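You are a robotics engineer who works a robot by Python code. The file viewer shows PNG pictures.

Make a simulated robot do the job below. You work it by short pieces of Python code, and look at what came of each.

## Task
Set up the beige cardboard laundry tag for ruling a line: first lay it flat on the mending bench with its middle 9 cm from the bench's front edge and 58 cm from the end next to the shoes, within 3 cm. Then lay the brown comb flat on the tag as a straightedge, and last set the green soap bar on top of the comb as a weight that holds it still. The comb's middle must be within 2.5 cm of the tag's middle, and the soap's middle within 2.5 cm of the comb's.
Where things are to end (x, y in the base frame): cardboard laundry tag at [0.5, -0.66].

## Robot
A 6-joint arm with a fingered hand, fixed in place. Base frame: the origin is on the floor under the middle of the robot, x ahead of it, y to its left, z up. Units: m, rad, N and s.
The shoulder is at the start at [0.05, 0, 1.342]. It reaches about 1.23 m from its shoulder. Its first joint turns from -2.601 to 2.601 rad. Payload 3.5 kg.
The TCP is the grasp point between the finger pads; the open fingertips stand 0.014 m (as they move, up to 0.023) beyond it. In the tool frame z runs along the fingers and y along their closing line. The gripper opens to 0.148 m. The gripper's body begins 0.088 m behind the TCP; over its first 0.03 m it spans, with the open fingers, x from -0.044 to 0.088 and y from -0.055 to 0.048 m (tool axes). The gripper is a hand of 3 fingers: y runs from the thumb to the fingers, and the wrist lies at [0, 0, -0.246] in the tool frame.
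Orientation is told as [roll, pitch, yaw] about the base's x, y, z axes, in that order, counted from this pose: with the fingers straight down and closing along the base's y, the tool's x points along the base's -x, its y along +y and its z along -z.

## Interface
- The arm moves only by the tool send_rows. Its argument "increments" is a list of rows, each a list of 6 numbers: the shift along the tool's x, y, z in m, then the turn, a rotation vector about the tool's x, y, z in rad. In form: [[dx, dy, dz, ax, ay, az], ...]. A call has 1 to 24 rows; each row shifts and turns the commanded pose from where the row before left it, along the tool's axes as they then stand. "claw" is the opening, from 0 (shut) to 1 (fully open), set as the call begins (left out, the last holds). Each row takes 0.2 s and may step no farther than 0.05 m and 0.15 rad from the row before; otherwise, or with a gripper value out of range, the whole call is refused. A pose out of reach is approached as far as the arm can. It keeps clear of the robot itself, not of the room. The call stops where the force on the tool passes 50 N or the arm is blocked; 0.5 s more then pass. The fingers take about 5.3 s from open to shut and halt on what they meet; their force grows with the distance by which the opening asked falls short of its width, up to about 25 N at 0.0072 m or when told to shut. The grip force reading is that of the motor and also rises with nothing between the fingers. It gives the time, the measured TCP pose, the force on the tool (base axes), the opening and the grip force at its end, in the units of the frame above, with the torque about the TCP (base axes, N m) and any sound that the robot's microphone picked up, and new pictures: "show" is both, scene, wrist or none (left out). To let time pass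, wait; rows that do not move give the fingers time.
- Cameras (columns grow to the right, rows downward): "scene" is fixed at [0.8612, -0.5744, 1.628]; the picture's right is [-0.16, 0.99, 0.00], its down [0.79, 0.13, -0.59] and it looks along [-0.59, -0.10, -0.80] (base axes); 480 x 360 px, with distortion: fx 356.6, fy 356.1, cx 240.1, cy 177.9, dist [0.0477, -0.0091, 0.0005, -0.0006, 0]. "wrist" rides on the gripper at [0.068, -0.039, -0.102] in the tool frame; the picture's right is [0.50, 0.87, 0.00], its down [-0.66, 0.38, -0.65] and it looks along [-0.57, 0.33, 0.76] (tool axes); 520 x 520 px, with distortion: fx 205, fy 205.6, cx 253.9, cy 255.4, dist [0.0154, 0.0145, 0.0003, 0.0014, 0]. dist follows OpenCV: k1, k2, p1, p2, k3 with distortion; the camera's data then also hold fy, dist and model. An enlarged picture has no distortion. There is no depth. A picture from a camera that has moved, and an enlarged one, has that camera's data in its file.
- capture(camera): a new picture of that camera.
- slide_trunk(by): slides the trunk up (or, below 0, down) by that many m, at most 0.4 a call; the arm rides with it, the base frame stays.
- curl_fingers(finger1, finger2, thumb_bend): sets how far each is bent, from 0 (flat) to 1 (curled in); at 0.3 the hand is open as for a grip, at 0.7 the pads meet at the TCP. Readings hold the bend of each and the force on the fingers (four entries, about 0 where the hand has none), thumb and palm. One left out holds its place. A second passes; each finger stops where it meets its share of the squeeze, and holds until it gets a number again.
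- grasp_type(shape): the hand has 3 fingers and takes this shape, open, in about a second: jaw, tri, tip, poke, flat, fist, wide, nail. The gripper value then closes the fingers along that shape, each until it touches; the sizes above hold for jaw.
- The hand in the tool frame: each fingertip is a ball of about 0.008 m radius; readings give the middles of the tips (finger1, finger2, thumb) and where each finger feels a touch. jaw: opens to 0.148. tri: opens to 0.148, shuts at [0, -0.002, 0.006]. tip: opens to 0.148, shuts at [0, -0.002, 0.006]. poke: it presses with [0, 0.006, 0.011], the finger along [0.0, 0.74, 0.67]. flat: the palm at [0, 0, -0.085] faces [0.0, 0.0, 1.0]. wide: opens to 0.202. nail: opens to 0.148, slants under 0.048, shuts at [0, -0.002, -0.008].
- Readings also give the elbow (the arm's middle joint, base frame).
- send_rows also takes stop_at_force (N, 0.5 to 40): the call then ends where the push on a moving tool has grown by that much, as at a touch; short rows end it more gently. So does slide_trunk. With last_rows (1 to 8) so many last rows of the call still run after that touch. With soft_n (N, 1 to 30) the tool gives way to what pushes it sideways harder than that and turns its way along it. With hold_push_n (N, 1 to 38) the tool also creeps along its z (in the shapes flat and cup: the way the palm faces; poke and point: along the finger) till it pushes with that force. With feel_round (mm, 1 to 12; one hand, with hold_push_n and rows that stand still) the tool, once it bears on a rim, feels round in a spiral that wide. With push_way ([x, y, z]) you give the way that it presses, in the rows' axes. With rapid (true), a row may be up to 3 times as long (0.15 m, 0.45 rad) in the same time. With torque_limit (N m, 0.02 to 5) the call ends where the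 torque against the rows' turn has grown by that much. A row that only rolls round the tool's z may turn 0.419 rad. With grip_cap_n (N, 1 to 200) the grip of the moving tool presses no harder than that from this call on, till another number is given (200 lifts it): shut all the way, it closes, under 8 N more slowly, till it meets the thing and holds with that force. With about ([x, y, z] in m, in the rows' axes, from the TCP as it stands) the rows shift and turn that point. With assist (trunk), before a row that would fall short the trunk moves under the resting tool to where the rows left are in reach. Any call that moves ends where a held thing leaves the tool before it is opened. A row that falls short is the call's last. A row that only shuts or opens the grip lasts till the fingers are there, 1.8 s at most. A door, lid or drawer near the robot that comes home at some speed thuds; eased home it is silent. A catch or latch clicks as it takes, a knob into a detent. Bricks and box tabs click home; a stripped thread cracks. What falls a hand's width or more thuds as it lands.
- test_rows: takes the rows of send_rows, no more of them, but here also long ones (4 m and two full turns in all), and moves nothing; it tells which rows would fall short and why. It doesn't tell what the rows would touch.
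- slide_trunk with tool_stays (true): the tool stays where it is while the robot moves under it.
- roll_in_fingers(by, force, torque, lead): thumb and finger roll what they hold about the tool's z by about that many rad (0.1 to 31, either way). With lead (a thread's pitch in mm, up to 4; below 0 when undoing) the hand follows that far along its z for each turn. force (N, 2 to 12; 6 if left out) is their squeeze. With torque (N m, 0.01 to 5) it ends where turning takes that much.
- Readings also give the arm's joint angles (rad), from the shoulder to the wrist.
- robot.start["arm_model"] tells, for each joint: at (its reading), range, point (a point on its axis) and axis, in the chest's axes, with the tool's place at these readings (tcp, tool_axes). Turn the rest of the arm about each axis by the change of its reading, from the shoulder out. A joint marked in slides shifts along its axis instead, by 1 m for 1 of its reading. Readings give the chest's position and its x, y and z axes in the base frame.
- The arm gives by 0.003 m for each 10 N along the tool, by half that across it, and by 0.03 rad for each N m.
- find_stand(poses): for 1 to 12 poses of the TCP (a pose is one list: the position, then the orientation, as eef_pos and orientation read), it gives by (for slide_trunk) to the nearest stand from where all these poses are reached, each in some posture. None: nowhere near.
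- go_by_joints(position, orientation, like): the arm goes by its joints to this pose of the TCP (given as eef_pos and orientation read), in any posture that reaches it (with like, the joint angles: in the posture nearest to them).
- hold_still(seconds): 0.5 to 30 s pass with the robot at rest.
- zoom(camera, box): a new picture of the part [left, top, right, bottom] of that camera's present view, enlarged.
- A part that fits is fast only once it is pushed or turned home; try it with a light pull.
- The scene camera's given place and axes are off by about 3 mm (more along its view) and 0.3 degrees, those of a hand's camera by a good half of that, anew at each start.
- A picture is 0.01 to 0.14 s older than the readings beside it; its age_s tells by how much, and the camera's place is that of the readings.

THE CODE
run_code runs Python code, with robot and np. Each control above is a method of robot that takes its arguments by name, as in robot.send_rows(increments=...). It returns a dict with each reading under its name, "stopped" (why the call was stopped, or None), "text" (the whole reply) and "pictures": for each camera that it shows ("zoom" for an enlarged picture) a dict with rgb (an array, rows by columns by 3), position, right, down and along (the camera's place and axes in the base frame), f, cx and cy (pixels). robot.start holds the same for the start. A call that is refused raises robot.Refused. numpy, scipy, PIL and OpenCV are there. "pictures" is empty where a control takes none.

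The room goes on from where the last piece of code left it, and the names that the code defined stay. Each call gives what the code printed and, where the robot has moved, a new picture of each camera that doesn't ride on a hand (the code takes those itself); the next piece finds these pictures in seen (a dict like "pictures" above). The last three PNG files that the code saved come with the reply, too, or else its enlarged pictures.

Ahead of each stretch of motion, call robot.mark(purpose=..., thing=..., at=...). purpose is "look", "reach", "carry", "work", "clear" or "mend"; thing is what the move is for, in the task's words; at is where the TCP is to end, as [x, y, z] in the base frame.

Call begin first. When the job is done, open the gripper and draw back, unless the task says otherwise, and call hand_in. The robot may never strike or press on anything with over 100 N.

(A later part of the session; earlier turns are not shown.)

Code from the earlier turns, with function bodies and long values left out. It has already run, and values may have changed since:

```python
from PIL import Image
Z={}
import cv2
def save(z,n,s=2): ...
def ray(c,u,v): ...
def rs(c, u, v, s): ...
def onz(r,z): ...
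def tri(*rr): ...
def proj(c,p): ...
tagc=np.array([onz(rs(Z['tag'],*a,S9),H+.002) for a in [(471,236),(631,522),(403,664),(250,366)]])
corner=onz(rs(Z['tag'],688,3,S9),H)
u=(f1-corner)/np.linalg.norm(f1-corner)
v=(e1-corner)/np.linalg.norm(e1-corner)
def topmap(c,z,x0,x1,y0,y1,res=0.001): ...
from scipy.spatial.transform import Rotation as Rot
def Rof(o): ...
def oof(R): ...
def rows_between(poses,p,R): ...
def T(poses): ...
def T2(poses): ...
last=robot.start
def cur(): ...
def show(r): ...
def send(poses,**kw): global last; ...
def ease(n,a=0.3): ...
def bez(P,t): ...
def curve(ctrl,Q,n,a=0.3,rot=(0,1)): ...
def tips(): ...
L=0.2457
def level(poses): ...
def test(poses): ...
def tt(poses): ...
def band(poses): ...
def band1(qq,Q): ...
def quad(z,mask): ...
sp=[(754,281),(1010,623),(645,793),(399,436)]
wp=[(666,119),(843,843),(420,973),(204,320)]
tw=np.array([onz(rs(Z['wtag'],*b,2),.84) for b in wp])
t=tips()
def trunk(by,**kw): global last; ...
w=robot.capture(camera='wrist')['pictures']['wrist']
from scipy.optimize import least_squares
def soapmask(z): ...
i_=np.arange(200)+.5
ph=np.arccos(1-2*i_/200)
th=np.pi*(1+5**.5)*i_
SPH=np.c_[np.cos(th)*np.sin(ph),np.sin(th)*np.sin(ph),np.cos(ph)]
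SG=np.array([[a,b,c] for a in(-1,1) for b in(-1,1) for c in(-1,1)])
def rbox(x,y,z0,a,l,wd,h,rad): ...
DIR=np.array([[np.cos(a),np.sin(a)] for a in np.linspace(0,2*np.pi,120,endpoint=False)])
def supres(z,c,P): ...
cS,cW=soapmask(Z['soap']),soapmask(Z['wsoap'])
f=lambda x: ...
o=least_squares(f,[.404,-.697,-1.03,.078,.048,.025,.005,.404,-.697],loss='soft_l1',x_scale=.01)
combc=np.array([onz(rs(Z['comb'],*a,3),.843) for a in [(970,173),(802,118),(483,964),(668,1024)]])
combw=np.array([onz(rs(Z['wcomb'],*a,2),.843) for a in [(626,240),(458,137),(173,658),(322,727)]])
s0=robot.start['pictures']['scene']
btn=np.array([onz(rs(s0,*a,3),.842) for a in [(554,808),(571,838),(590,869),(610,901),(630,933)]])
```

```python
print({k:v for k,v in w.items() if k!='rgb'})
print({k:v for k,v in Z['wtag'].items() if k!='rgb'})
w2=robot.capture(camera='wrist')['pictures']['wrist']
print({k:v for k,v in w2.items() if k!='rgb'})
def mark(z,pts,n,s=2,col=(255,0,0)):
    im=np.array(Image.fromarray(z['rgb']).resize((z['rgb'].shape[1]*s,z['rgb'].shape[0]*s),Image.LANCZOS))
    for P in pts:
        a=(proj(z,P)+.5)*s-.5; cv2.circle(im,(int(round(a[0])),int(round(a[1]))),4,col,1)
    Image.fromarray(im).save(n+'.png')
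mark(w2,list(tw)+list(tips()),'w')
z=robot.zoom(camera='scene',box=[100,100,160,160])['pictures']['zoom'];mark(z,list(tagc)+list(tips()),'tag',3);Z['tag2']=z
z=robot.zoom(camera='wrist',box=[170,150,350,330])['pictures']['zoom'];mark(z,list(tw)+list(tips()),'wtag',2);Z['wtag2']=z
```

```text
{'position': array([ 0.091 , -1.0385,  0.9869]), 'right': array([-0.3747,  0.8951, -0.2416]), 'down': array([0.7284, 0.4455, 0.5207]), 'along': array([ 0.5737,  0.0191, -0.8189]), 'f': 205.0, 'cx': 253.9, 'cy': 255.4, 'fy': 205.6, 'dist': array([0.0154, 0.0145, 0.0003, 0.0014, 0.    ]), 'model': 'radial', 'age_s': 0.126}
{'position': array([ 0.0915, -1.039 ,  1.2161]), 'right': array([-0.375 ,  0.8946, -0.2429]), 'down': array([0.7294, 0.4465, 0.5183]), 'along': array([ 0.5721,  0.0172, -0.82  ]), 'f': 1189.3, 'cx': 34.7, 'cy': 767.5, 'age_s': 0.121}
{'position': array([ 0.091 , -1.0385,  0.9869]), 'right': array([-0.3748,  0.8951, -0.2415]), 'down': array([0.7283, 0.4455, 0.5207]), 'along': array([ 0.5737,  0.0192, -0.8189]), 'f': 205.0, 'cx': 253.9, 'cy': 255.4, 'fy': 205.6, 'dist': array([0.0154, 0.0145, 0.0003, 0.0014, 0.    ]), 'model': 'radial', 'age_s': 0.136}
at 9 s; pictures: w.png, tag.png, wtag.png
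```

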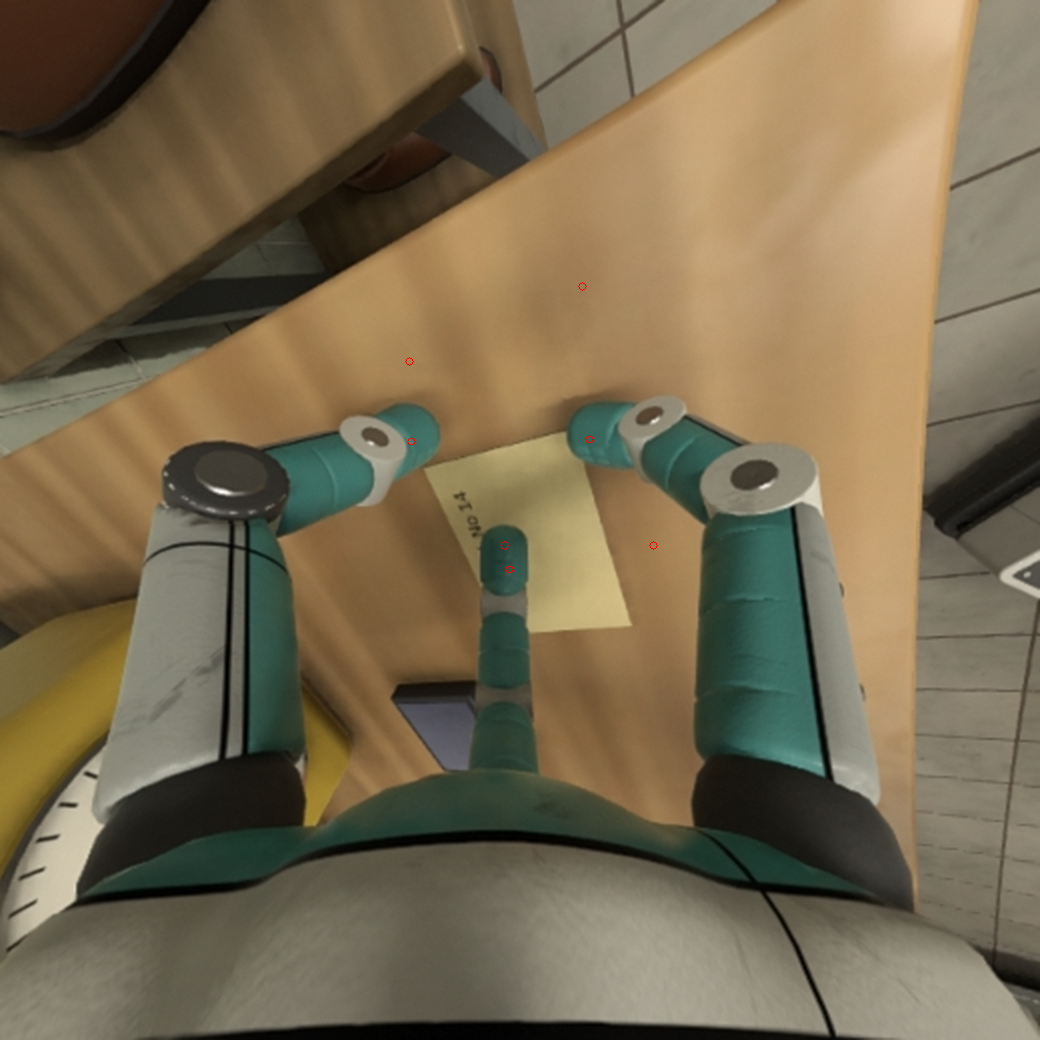

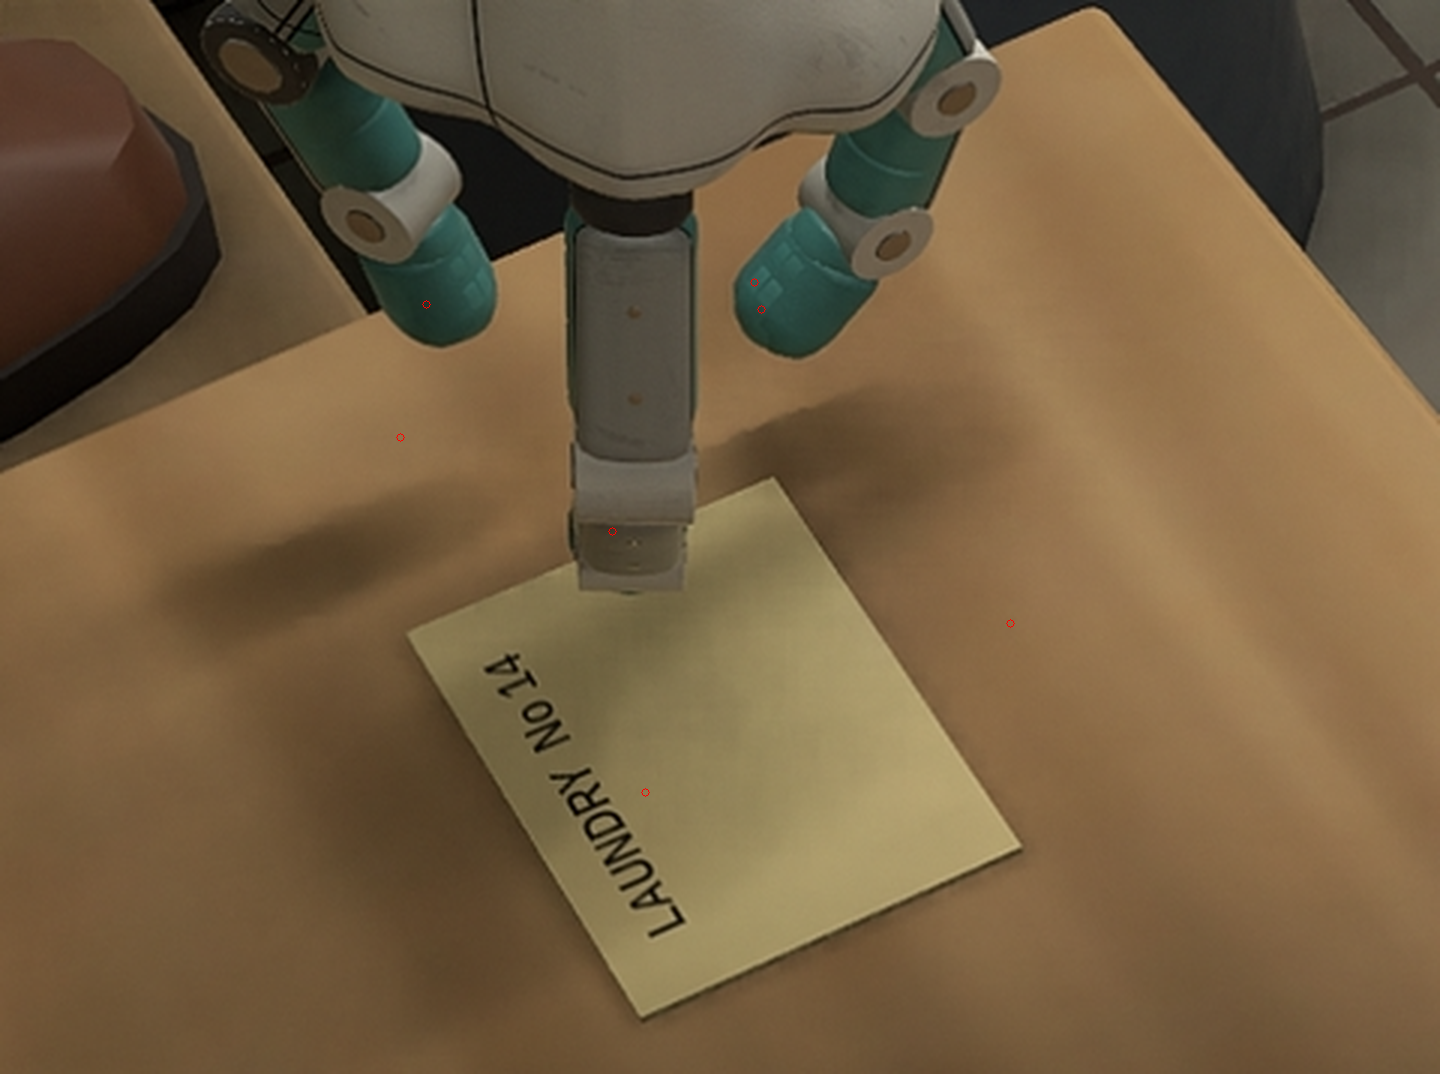

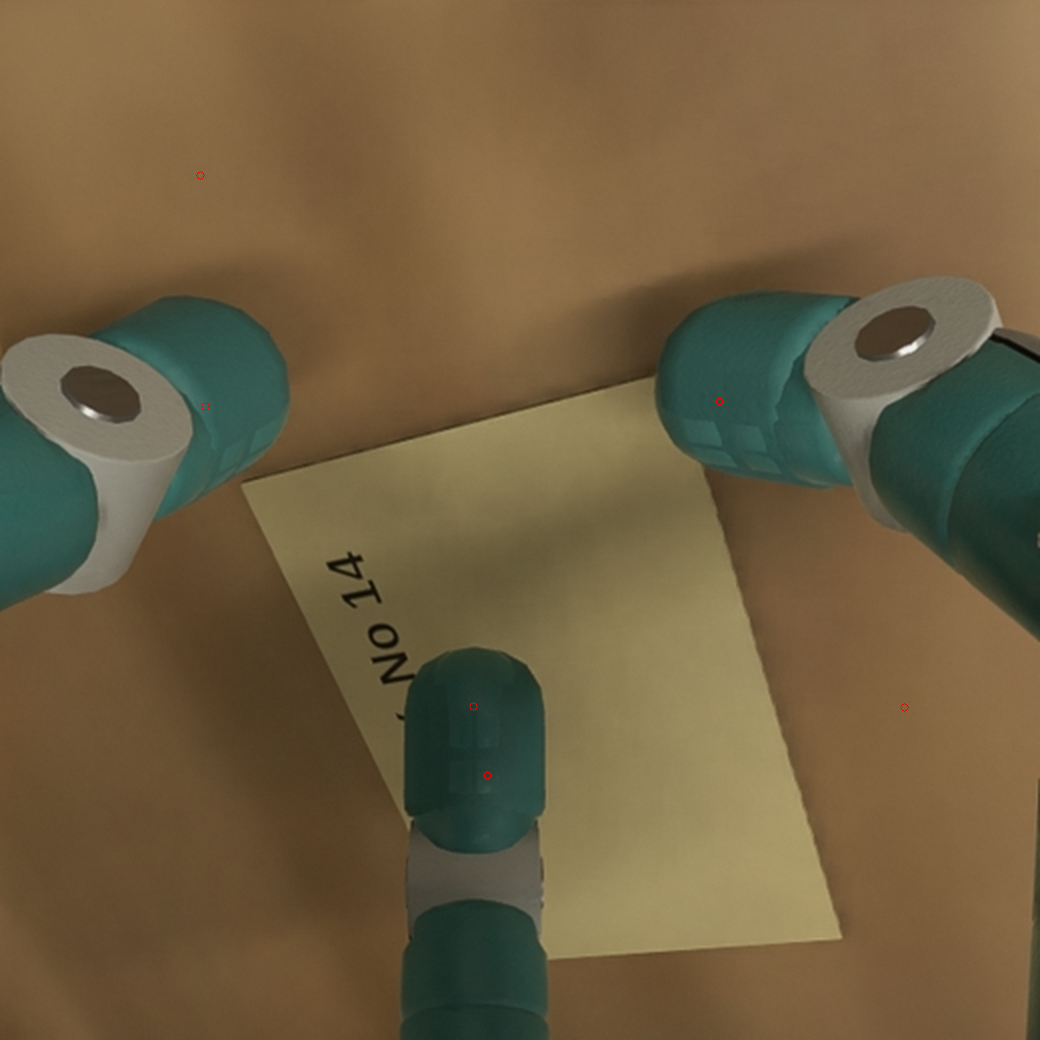

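```python
z=robot.zoom(camera='scene',box=[100,100,160,160])['pictures']['zoom']
print(np.abs(z['rgb'].astype(float)-Z['tag2']['rgb']).mean(), (np.abs(z['rgb'].astype(float)-Z['tag2']['rgb']).max(-1)>25).sum())
sp2=[(773,477),(1021,846),(642,1016),(406,633)]
t2=np.array([onz(rs(Z['tag2'],*a,3),.8415) for a in sp2]);print(t2,t2.mean(0),np.degrees(np.arctan2(*(t2[1]-t2[0])[1::-1])))
for a,b in (((842,939),sp2[1]),((241,483),sp2[3])):
    print(tri(rs(Z['wtag2'],*a,2),rs(Z['tag2'],*b,3)),onz(rs(Z['wtag2'],*a,2),.8415))
print('corner',tri(rs(w2,585,130,2),rs(w2,585,130.1,2)) if 0 else '')
mark(z,t2,'tag',3)
s=robot.capture(camera='scene')['pictures']['scene'];save(s,'s',3)
```

```text
0.8012918994413408 0
[[ 0.1492 -1.0246  0.8415]
 [ 0.2227 -0.9562  0.8415]
 [ 0.2673 -1.0045  0.8415]
 [ 0.1942 -1.0728  0.8415]] [ 0.2084 -1.0145  0.8415] 42.94082295484653
(array([ 0.2216, -0.9573,  0.8399]), [0.0003, 0.0003]) [ 0.2203 -0.9584  0.8415]
(array([ 0.1928, -1.0752,  0.84  ]), [0.0012, 0.0012]) [ 0.1923 -1.076   0.8415]
corner
at 9 s; pictures: tag.png, s.png
```

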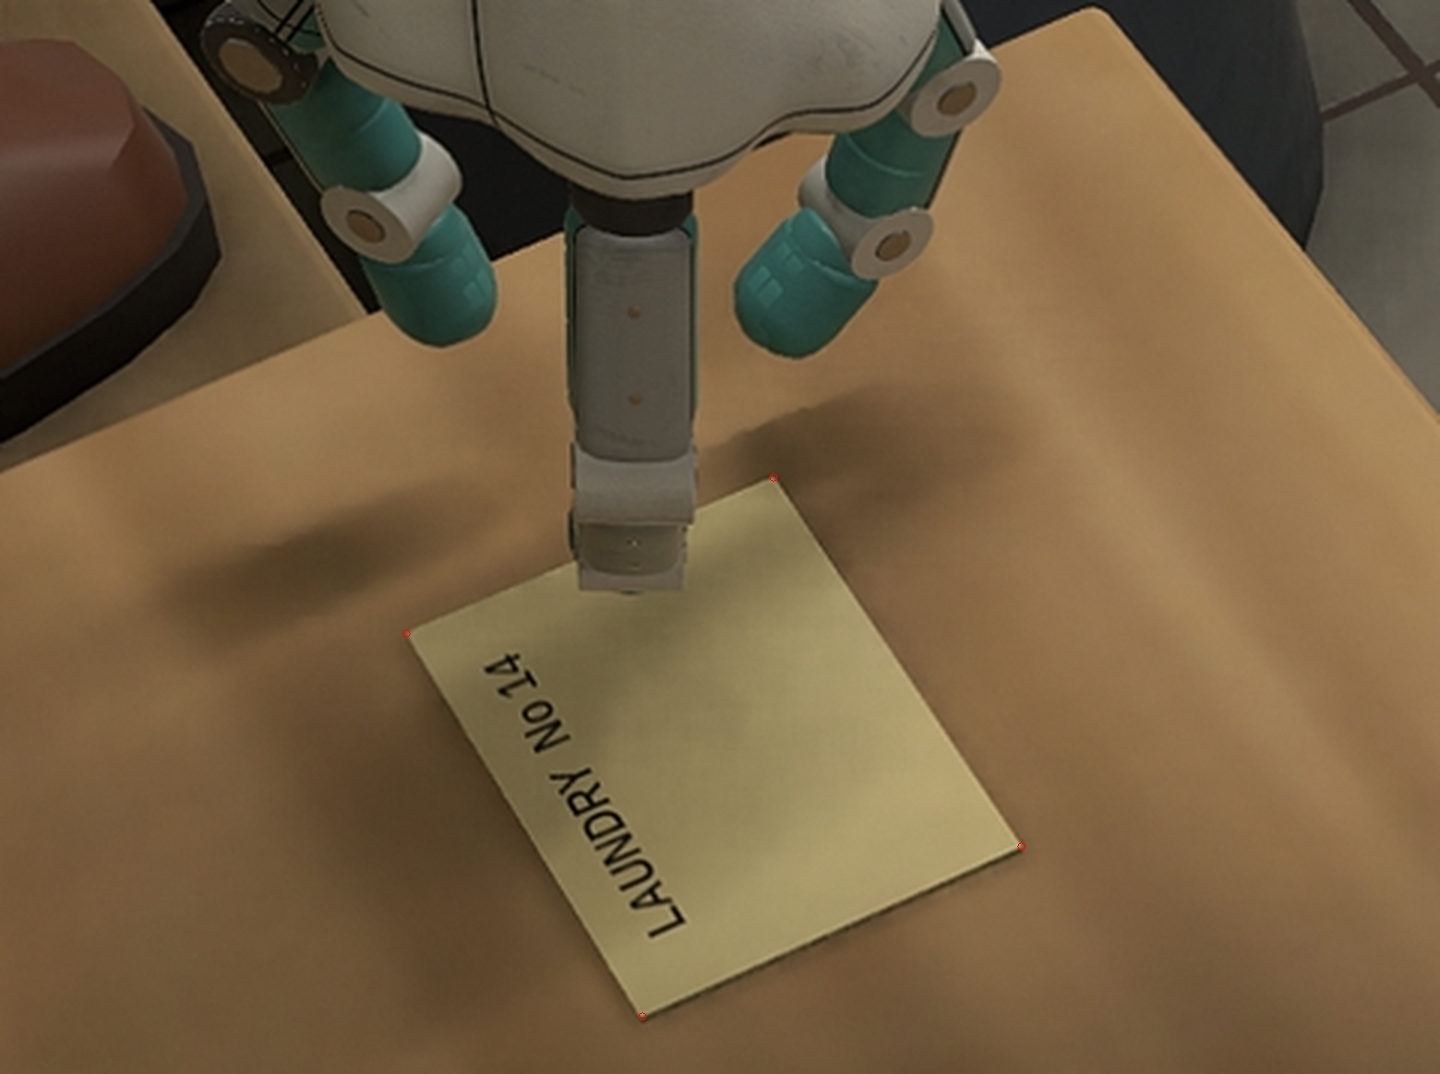

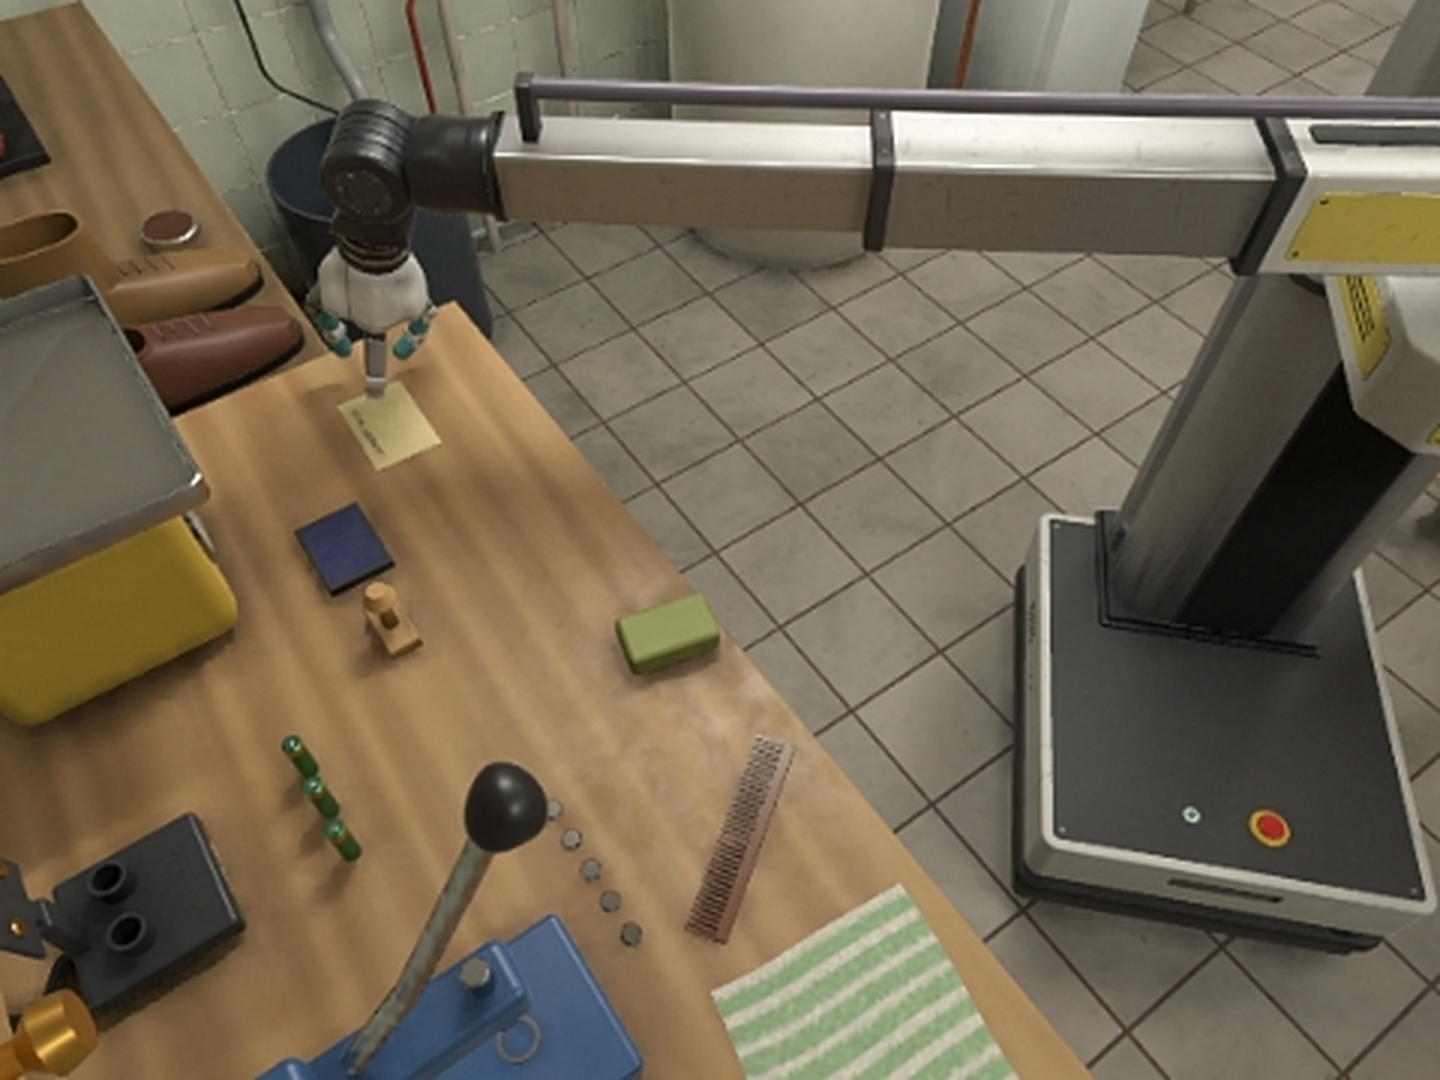

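```python
p,R=cur()
CP=np.array([0,0.0153,0.006])   # middle of the two finger tips, tool frame
tag1=np.array([0.207,-1.0165,0.84])
d=tag1+0.003*u-(p+R@CP); d[2]=0
path=curve([p+d],R,4,a=.5)
if test(path):
    robot.mark(purpose='reach',thing='cardboard laundry tag',at=[float(x) for x in p+d-[0,0,.021]])
    send(path)
    z=robot.zoom(camera='wrist',box=[150,120,370,340])['pictures']['zoom'];mark(z,t2+[-.0014,-.002,-.0015],'wtag',2)
    im=z['rgb'].astype(float);m=(im[...,1]/(im[...,0]+1)>.86)&(im[...,1]<im[...,0])&(im[...,2]<.72*im[...,0])
    a=proj(z,tag1).round().astype(int); print('tag under the middle',m[a[1]-3:a[1]+4,a[0]-3:a[0]+4].mean())
    trunk(-0.023,stop_at_force=3)
    print(tips())
    w=robot.capture(camera='wrist')['pictures']['wrist'];save(w,'w')
```

```text
every row is in reach
fingertips at the last pose, as now bent (base frame): [[0.182, -1.011, 0.868], [0.236, -1.018, 0.868], [0.203, -1.058, 0.881]]
clock: 10.6
eef_pos: [0.2065, -1.0259, 0.8774]
orientation: [-0.287, 0.003, -0.144]
contact_force: [0.2, -0.5, 0.3]
ft_torque: [0.0, -0.04, 0.01]
grip_width: 0.0462
grip_force: 0.0
shape: jaw
bend: [0.58, 0.58, 0.57]
finger forces: [0.0, 0.1, 0.0, 0.0, 0.0, 0.0]
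fingertips: [[0.0262, 0.0146, 0.0056], [-0.0266, 0.0152, 0.0066], [-0.0008, -0.0313, 0.0055]]
joint angles: [1.396, 0.0, 0.267, 0.267, -0.096, -1.3, -2.81]
elbow: [0.2026, -0.8612, 1.1121]
joints allow a turn about the tool's z of: [5.76, -0.175]
trunk travel left (down, up): [-0.629, 0.341]
chest position: [-0.0, -0.0001, 1.1148]
chest axes: [[1.0, 0.0, 0.0], [0.0, 1.0, 0.0001], [0.0, -0.0001, 1.0]]
tag under the middle 1.0
clock: 12.4
eef_pos: [0.2068, -1.0276, 0.8623]
orientation: [-0.285, 0.003, -0.144]
contact_force: [0.6, -0.2, 0.9]
ft_torque: [-0.01, 0.0, 0.02]
grip_width: 0.0462
grip_force: 0.0
shape: jaw
bend: [0.57, 0.57, 0.57]
finger forces: [0.5, 0.6, 0.1, 0.0, 0.0, 0.0]
fingertips: [[0.0272, 0.0164, 0.0057], [-0.0271, 0.0164, 0.0058], [-0.0008, -0.0313, 0.0055]]
touch: [[0.0241, 0.0206, 0.0146], [-0.0236, 0.0197, 0.0151], -]
joint angles: [1.398, 0.0, 0.267, 0.267, -0.094, -1.302, -2.812]
elbow: [0.1974, -0.8594, 1.0977]
trunk travel left (down, up): [-0.612, 0.358]
chest position: [0.0004, 0.0002, 1.0965]
chest axes: [[1.0, 0.0, 0.0001], [0.0, 1.0, -0.0002], [-0.0001, 0.0002, 1.0]]
stopped: the force on the tool changed by as much as was asked; the commanded pose is now the measured one
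[[ 0.1819 -1.0097  0.8523]
 [ 0.2356 -1.0175  0.852 ]
 [ 0.2031 -1.059   0.8658]]
at 12 s; pictures: scene, wtag.png, w.png
```

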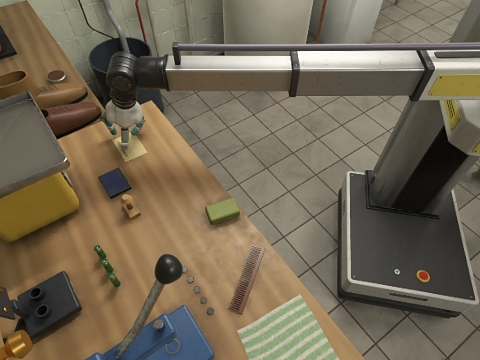

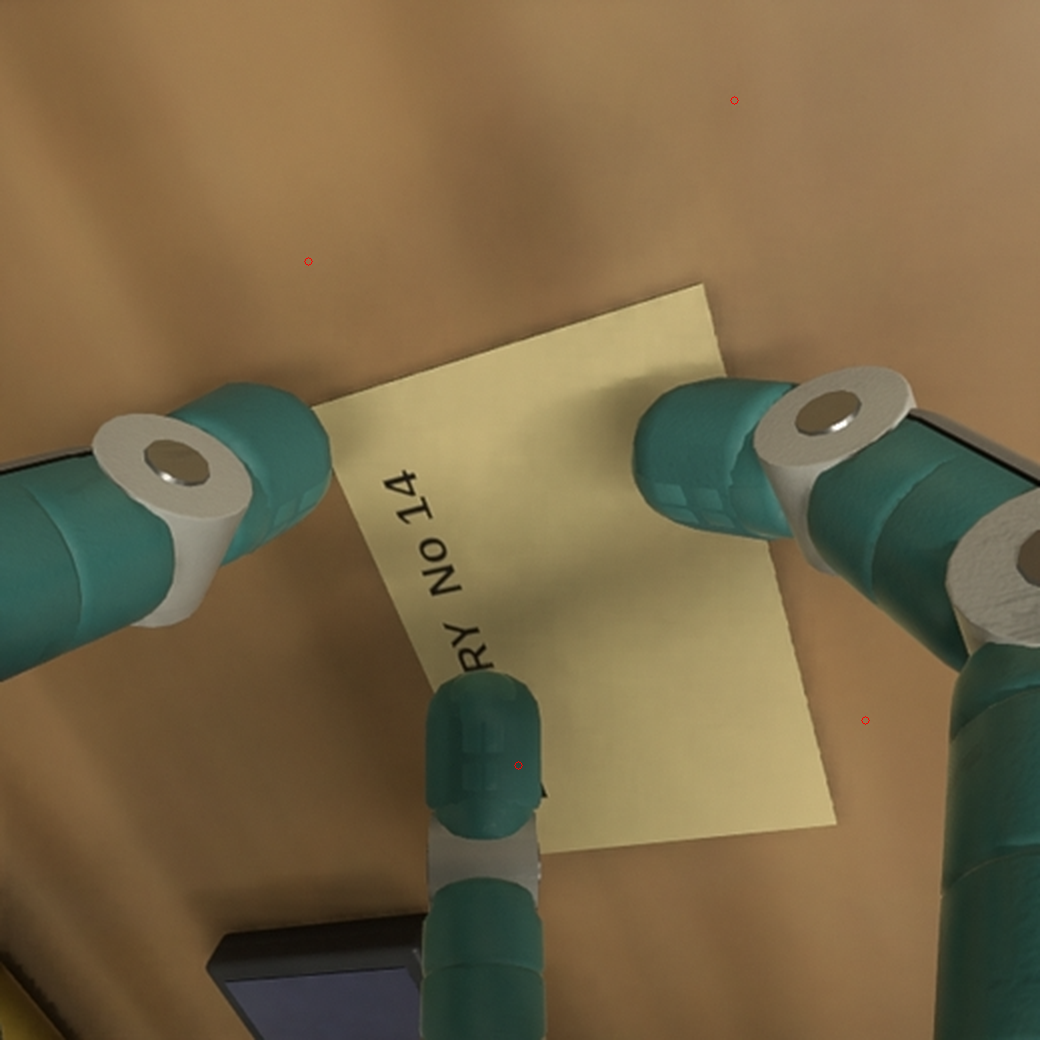

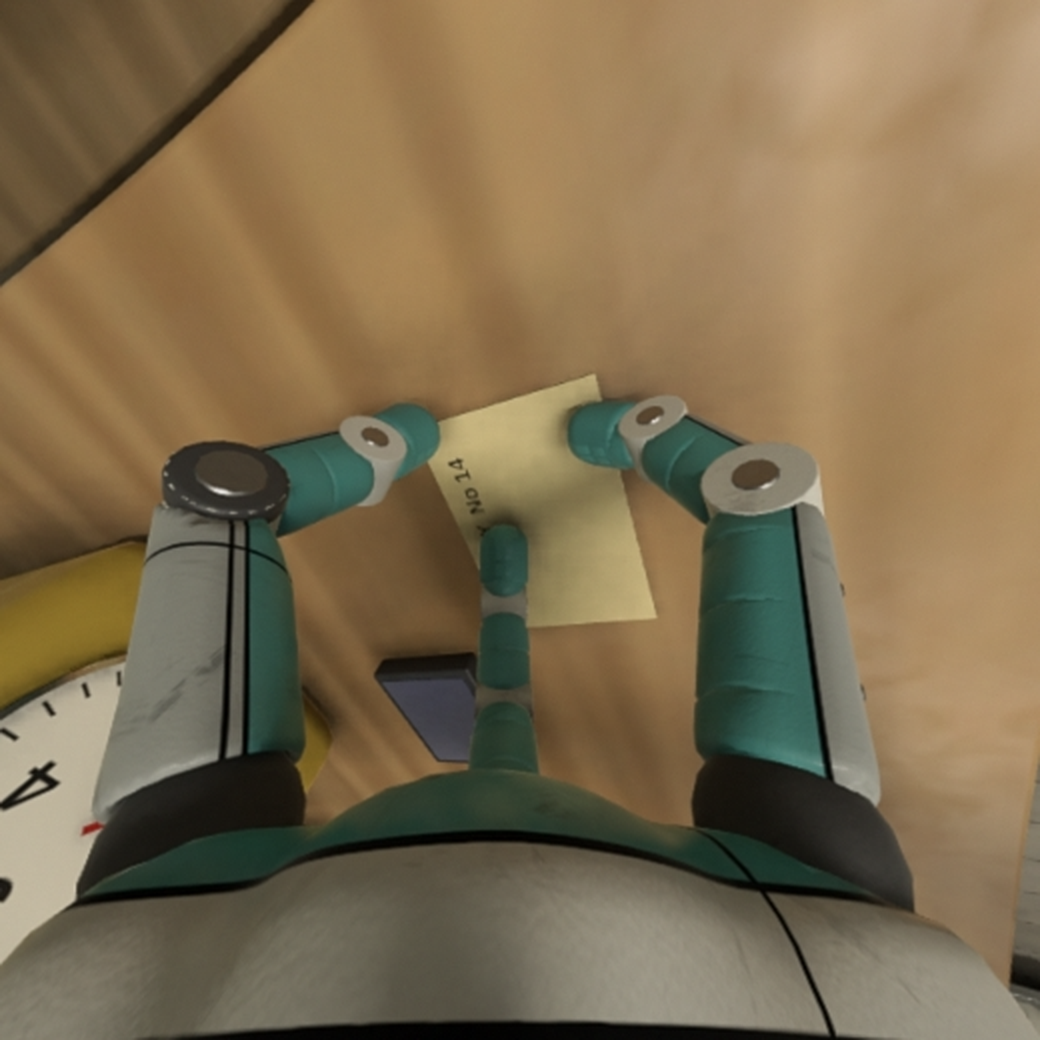

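```python
def touches():
    p,R=cur(); return [p+R@np.array(t) for t in last.get('touch',[]) if t is not None and not isinstance(t,str)]
print(last.get('touch'))
try: tc=touches()
except Exception as e:
    print(e); p,R=cur(); tc=[p+R@np.array(t) for t in ([0.0241, 0.0206, 0.0146], [-0.0236, 0.0197, 0.0151])]
print(tc)
z=robot.zoom(camera='scene',box=[100,115,160,175])['pictures']['zoom'];mark(z,list(t2)+tc,'tag',3);Z['tag3']=z
z=robot.zoom(camera='wrist',box=[170,150,350,330])['pictures']['zoom'];mark(z,list(t2)+tc,'wtag',2);Z['wtag3']=z
```

```text
[[0.0241, 0.0206, 0.0146], [-0.0236, 0.0197, 0.0151], None]
[array([ 0.1851, -1.0086,  0.8426]), array([ 0.2322, -1.0165,  0.8422])]
at 12 s; pictures: tag.png, wtag.png
```

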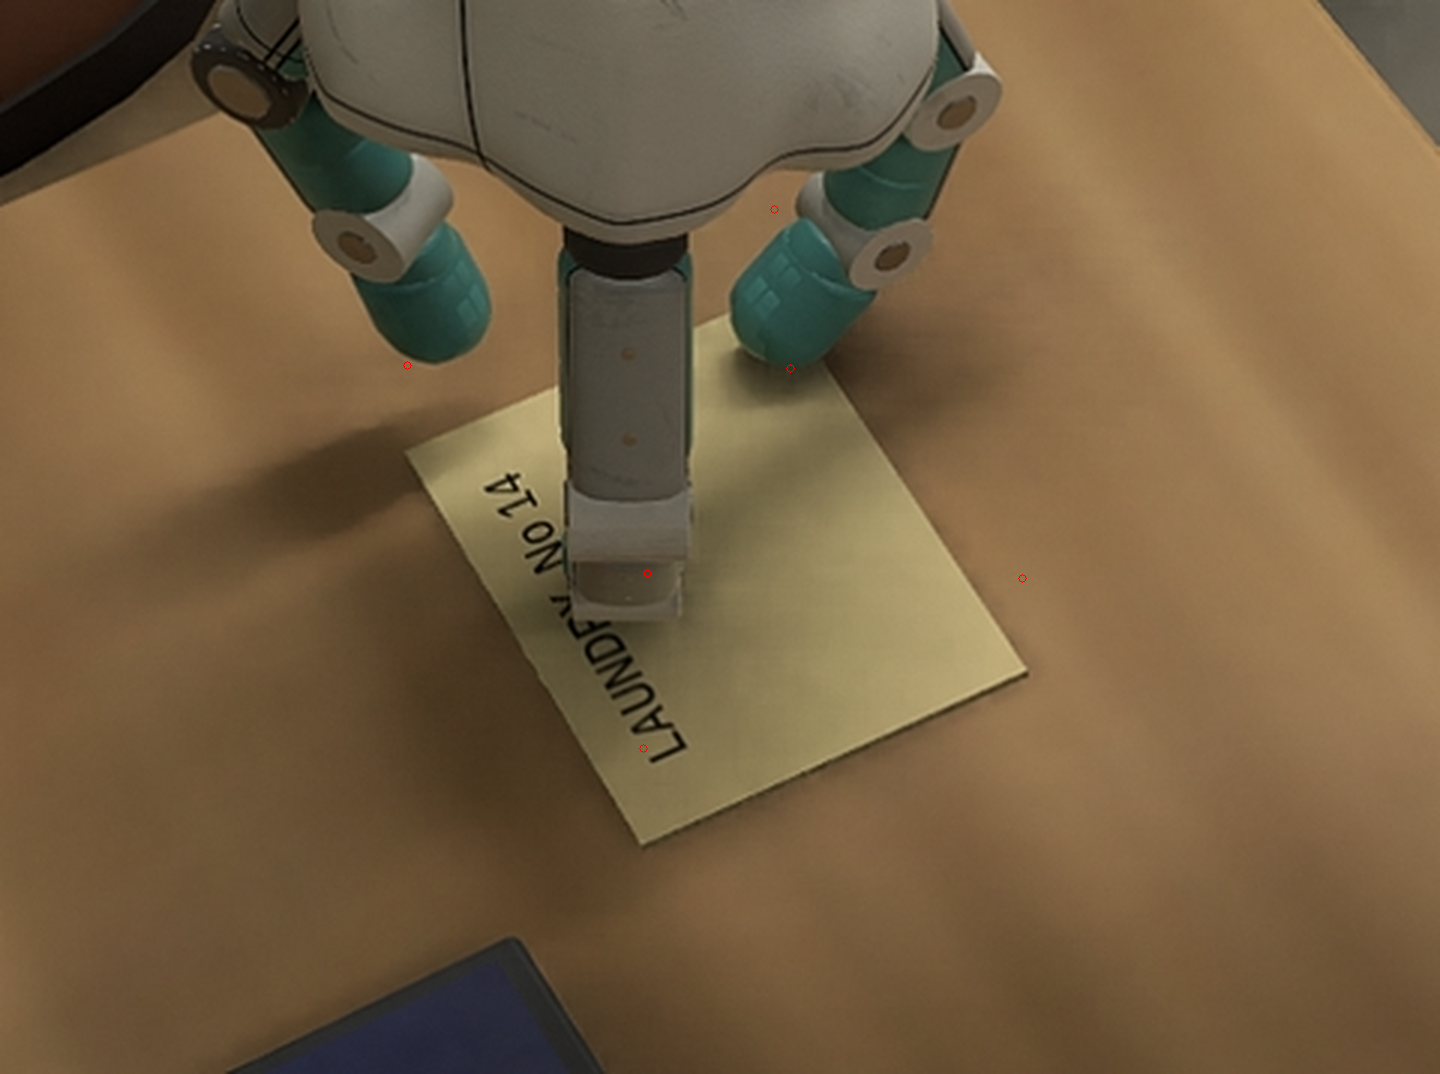

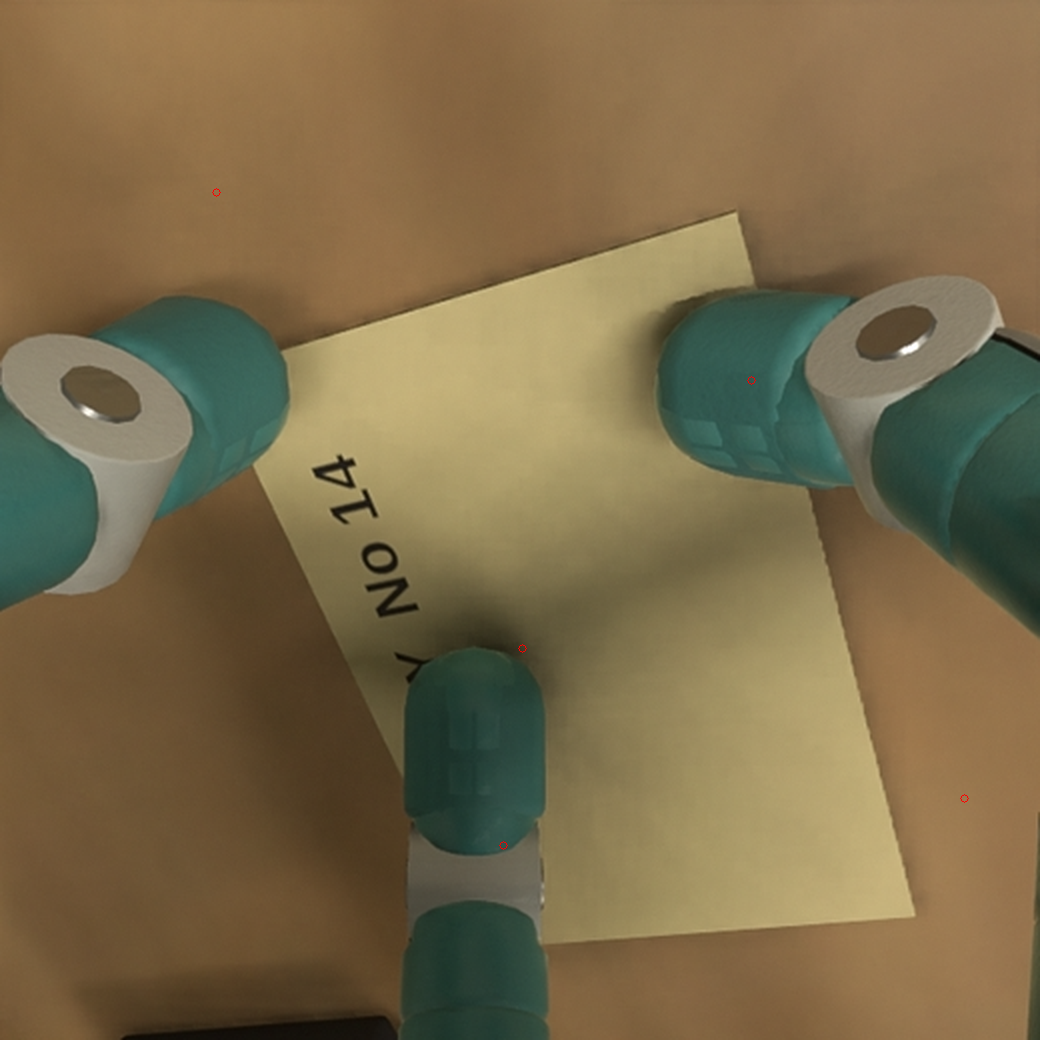

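```python
ZT=.8415
a1,a2,a3=[onz(rs(Z['tag3'],*a,3),ZT) for a in [(1027,670),(642,843),(404,453)]]
t3=np.array([a1+a3-a2,a1,a2,a3]);c3=t3.mean(0);lu=(a2-a3)/np.linalg.norm(a2-a3);lv=(a2-a1)/np.linalg.norm(a2-a1)
print(t3,c3,np.degrees(np.arctan2(lu[1],lu[0])))
b0,b1=[onz(rs(Z['wtag3'],*a,2),ZT) for a in [(736,211),(915,916)]];print(b0,b1,np.linalg.norm(b1-b0),tri(rs(Z['wtag3'],915,916,2),rs(Z['tag3'],1027,670,3)))
c3w=(b0+b1)/2+.033*lv;print(c3w)
for t in tc: print((t-c3w)@lu,(t-c3w)@lv)
for t in tips(): print((t-c3w)@lu,(t-c3w)@lv)
ink=np.array([onz(rs(s0,*a,3),.85) for a in [(355,503),(394,560),(333,591),(295,534)]])
stamp=np.array([onz(rs(s0,*a,3),.84) for a in [(421,645),(393,659)]])
print('ink',(ink-corner)@u,(ink-corner)@v);print('stamp',(stamp-corner)@u,(stamp-corner)@v);print('tag',(t3-corner)@u,(t3-corner)@v)
```

```text
[[ 0.1686 -1.0173  0.8415]
 [ 0.2414 -0.9491  0.8415]
 [ 0.2859 -0.9978  0.8415]
 [ 0.2131 -1.0659  0.8415]] [ 0.2272 -1.0075  0.8415] 43.08634517426883
[ 0.17   -1.019   0.8415] [ 0.2441 -0.9494  0.8415] 0.10159447145873914 (array([ 0.2427, -0.9493,  0.8426]), [0.0008, 0.0008])
[ 0.2293 -1.0085  0.8415]
-0.03235341828955086 -0.029746019619078
-0.0033380788918137986 0.007811324849845478
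-0.035465210971195545 -0.031155400600008758
-0.001564147842011606 0.010892928489937502
-0.053646501560467186 0.019495693571322793
ink [0.209  0.2886 0.2887 0.2115] [0.2032 0.2009 0.2576 0.2612]
stamp [0.3751 0.374 ] [0.2182 0.2432]
tag [0.0987 0.1983 0.1958 0.0961] [0.1092 0.1111 0.177  0.1751]
at 12 s; pictures: none, as the robot has not moved
```

```python
p,R=cur()
CT=np.array([0,0.0195,0.0148])   # middle of the touch points, tool frame
wz=(p-L*R[:,2])[2]
def pose_c(cxy,Q,wz):
    off=Q@CT
    return np.r_[np.array(cxy)[:2]-off[:2],wz+L*Q[2,2]],Q
c0=p+R@CT
tagm=(c3+c3w)/2
c1=tagm+0.003*lu
print(c0,c1)
path=[pose_c(c0+(c1-c0)*s,R@Rot.from_rotvec([np.radians(a),0,0]).as_matrix(),wz) for a,s in zip([2.2,4,4,4,2,0],[0,.1,.5,.9,1,1])]
print([round((q+Q@CT)[2],4) for q,Q in path])
if test(path):
    robot.mark(purpose='mend',thing='cardboard laundry tag',at=[float(x) for x in path[-1][0]])
    send(path); tc=touches(); print(tips(),tc)
    z=robot.zoom(camera='wrist',box=[170,130,370,330])['pictures']['zoom'];mark(z,list(t3)+tc,'wtag',2);Z['wtag4']=z
```

```text
[ 0.2088 -1.0132  0.8426] [ 0.2305 -1.006   0.8415]
[np.float64(0.8449), np.float64(0.847), np.float64(0.847), np.float64(0.847), np.float64(0.8447), np.float64(0.8426)]
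every row is in reach
fingertips at the last pose, as now bent (base frame): [[0.204, -1.002, 0.851], [0.257, -1.01, 0.851], [0.224, -1.051, 0.864]]
clock: 14.2
eef_pos: [0.2288, -1.0205, 0.8625]
orientation: [-0.287, 0.002, -0.144]
contact_force: [-0.4, 0.2, -0.3]
ft_torque: [0.0, -0.02, -0.02]
grip_width: 0.0471
grip_force: 0.1
shape: jaw
bend: [0.57, 0.58, 0.57]
finger forces: [0.0, 0.4, 0.1, 0.0, 0.0, 0.0]
fingertips: [[0.0268, 0.015, 0.0059], [-0.0271, 0.0164, 0.0058], [-0.0008, -0.0313, 0.0055]]
touch: [-, [-0.0239, 0.0194, 0.0152], -]
joint angles: [1.374, 0.0, 0.265, 0.265, -0.099, -1.302, -2.787]
elbow: [0.221, -0.8507, 1.1004]
joints allow a turn about the tool's z of: [5.76, -0.175]
trunk travel left (down, up): [-0.612, 0.358]
chest position: [0.0005, -0.0, 1.0963]
chest axes: [[1.0, 0.0, 0.0], [0.0, 1.0, 0.0001], [0.0, -0.0001, 1.0]]
[[ 0.2041 -1.0041  0.8526]
 [ 0.2576 -1.0104  0.8522]
 [ 0.2251 -1.0519  0.8661]] [array([ 0.2545, -1.0098,  0.8424])]
at 14 s; pictures: scene, wtag.png
```

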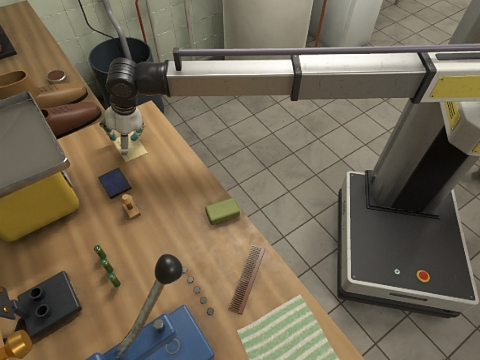

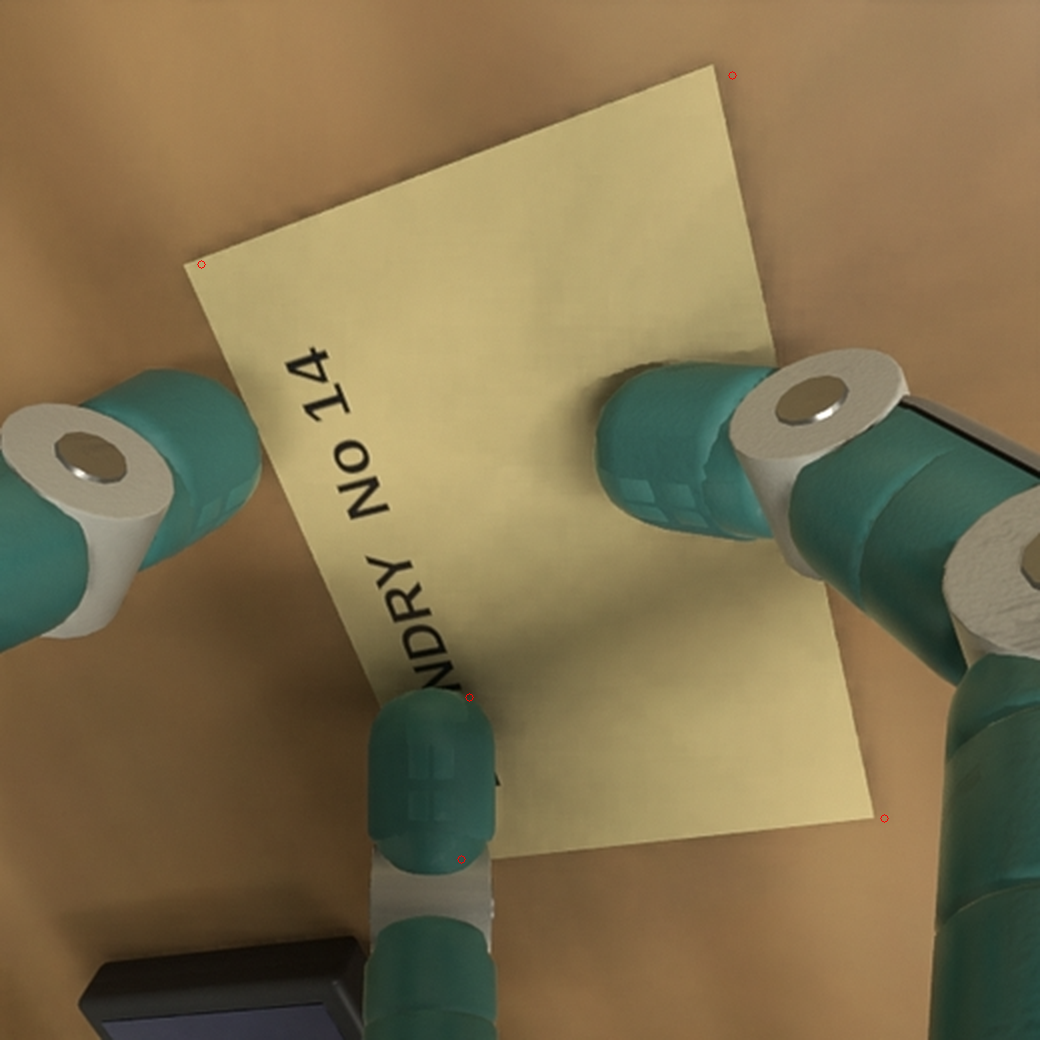

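```python
p,R=cur()
goal=np.array([0.495,-0.677,0.8415])
robot.mark(purpose='carry',thing='cardboard laundry tag',at=[float(x) for x in p+goal-tagm])
last=robot.send_rows(increments=[[0]*6]*3,hold_push_n=4,push_way=[float(x) for x in R.T@[0,0,-1]]);show(last);print(touches())
```

```text
clock: 14.9
eef_pos: [0.2288, -1.0205, 0.8624]
orientation: [-0.287, 0.002, -0.144]
contact_force: [0.2, -0.2, -0.1]
mean force: [-0.25, -0.63, -0.01]
ft_torque: [0.01, -0.03, 0.05]
grip_width: 0.0468
grip_force: 0.0
shape: jaw
bend: [0.57, 0.58, 0.57]
finger forces: [0.3, 0.0, 0.0, 0.0, 0.0, 0.0]
fingertips: [[0.0268, 0.015, 0.0059], [-0.0268, 0.0152, 0.0058], [-0.0008, -0.0313, 0.0055]]
joint angles: [1.374, 0.0, 0.265, 0.265, -0.101, -1.302, -2.787]
elbow: [0.221, -0.8507, 1.1004]
out of reach, approached as far as the arm can: row 2 (row 2: the arm is stretched; short by 0.0 m and 0.0 rad)
joints allow a turn about the tool's z of: [5.76, -0.175]
trunk travel left (down, up): [-0.612, 0.358]
chest position: [0.0005, -0.0, 1.0963]
chest axes: [[1.0, 0.0, 0.0], [0.0, 1.0, 0.0001], [0.0, -0.0001, 1.0]]
[]
at 15 s; pictures: scene
```

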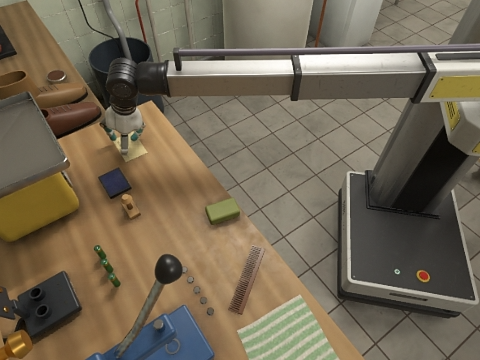

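```python
trunk(-0.002);print(touches())
def zband(path,prof=None):
    ok=[]
    n=len(path)
    prof=np.ones(n) if prof is None else prof
    for dz in np.arange(-.008,.0081,.0005):
        if tt([(a+[0,0,dz*s],b) for (a,b),s in zip(path,prof)]).startswith('every'): ok.append(round(float(dz)*1000,1))
    return (min(ok),max(ok),len(ok)) if ok else None
p,R=cur()
print(zband([(p+.02*u,R)]))
```

```text
clock: 15.8
eef_pos: [0.2298, -1.0192, 0.859]
orientation: [-0.287, 0.002, -0.144]
contact_force: [0.5, 0.1, 9.2]
ft_torque: [0.09, -0.01, 0.02]
grip_width: 0.0473
grip_force: 0.1
shape: jaw
bend: [0.58, 0.58, 0.57]
finger forces: [5.0, 4.6, 0.0, 0.0, 0.0, 0.0]
fingertips: [[0.0269, 0.0148, 0.0048], [-0.0276, 0.015, 0.0042], [-0.0008, -0.0313, 0.0055]]
touch: [[0.024, 0.0166, 0.0141], [-0.024, 0.0162, 0.0138], -]
joint angles: [1.374, 0.0, 0.265, 0.265, -0.099, -1.304, -2.787]
elbow: [0.2193, -0.8538, 1.0969]
trunk travel left (down, up): [-0.61, 0.36]
chest position: [-0.0002, 0.0002, 1.0937]
chest axes: [[1.0, 0.0001, 0.0002], [-0.0001, 1.0, -0.0008], [-0.0002, 0.0008, 1.0]]
[array([ 0.2077, -1.0039,  0.8408]), array([ 0.2552, -1.0111,  0.8411])]
(-3.0, 2.0, 11)
at 16 s; pictures: scene
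```

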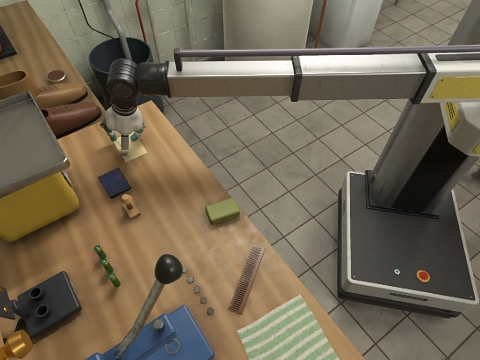

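```python
def rect(c,a,l,wd):
    e=np.array([np.cos(a),np.sin(a)]);n=np.array([-e[1],e[0]])
    return np.array([np.array(c)[:2]+sx*l/2*e+sy*wd/2*n for sx,sy in((-1,-1),(1,-1),(1,1),(-1,1))])
def outline(P,k=60): return np.concatenate([np.linspace(P[i-1],P[i],k) for i in range(len(P))])
def sdf(pts,c,a,l,wd):
    e=np.array([np.cos(a),np.sin(a)]);n=np.array([-e[1],e[0]]);d=pts-np.array(c)[:2]
    q=np.c_[np.abs(d@e)-l/2,np.abs(d@n)-wd/2]; return np.linalg.norm(np.maximum(q,0),axis=1)+np.minimum(q.max(1),0)
soapc=np.array([.403,-.6975]);soapa=np.radians(-59.3)
OB=dict(soap=(outline(rect(soapc,soapa,.0784-.012,.047-.012)),.006),comb=(outline((combc+combw)[:,:2]/2),0),btn=(btn[:,:2],.008),ink=(outline(ink[:,:2]),0))
def clear(c,a): return {k:round(float(sdf(P,c,a,.1,.066).min()-r_),4) for k,(P,r_) in OB.items()}
tgt=np.array([.498,-.663])
for ang in (-20,0,20,30,43,55,65):
    best=min(((np.hypot(dx,dy),dx,dy) for dx in np.arange(-.02,.02,.001) for dy in np.arange(-.03,.005,.001) if min(clear(tgt+[dx,dy],np.radians(ang)).values())>=.005),default=None)
    print(ang,np.round(best,4))
def uv(a,b): return corner+a*u+b*v
for a,b in ((.45,.138),(.52,.138),(.55,.132),(.565,.118),(.57,.105),(.571,.094)): print(a,b,uv(a,b),clear(uv(a,b),np.radians(43)))
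```

```text
-20 [0. 0. 0.]
0 [0. 0. 0.]
20 [ 0.0095 -0.003  -0.009 ]
30 [ 0.013 -0.001 -0.013]
43 [ 0.0155 -0.004  -0.015 ]
55 [ 0.0149 -0.005  -0.014 ]
65 [ 0.0124 -0.003  -0.012 ]
0.45 0.138 [ 0.4372 -0.791   0.838 ] {'soap': 0.0166, 'comb': 0.1267, 'btn': 0.0671, 'ink': 0.1144}
0.52 0.138 [ 0.487  -0.7418  0.838 ] {'soap': 0.0145, 'comb': 0.0691, 'btn': 0.0216, 'ink': 0.1825}
0.55 0.132 [ 0.5042 -0.7164  0.838 ] {'soap': 0.0077, 'comb': 0.041, 'btn': 0.0284, 'ink': 0.2131}
0.565 0.118 [ 0.5051 -0.6958  0.838 ] {'soap': 0.0093, 'comb': 0.0205, 'btn': 0.0429, 'ink': 0.2308}
0.57 0.105 [ 0.4996 -0.683   0.838 ] {'soap': 0.0111, 'comb': 0.0089, 'btn': 0.056, 'ink': 0.2391}
0.571 0.094 [ 0.4926 -0.6744  0.838 ] {'soap': 0.0095, 'comb': 0.0018, 'btn': 0.0671, 'ink': 0.2435}
at 16 s; pictures: none, as the robot has not moved
```

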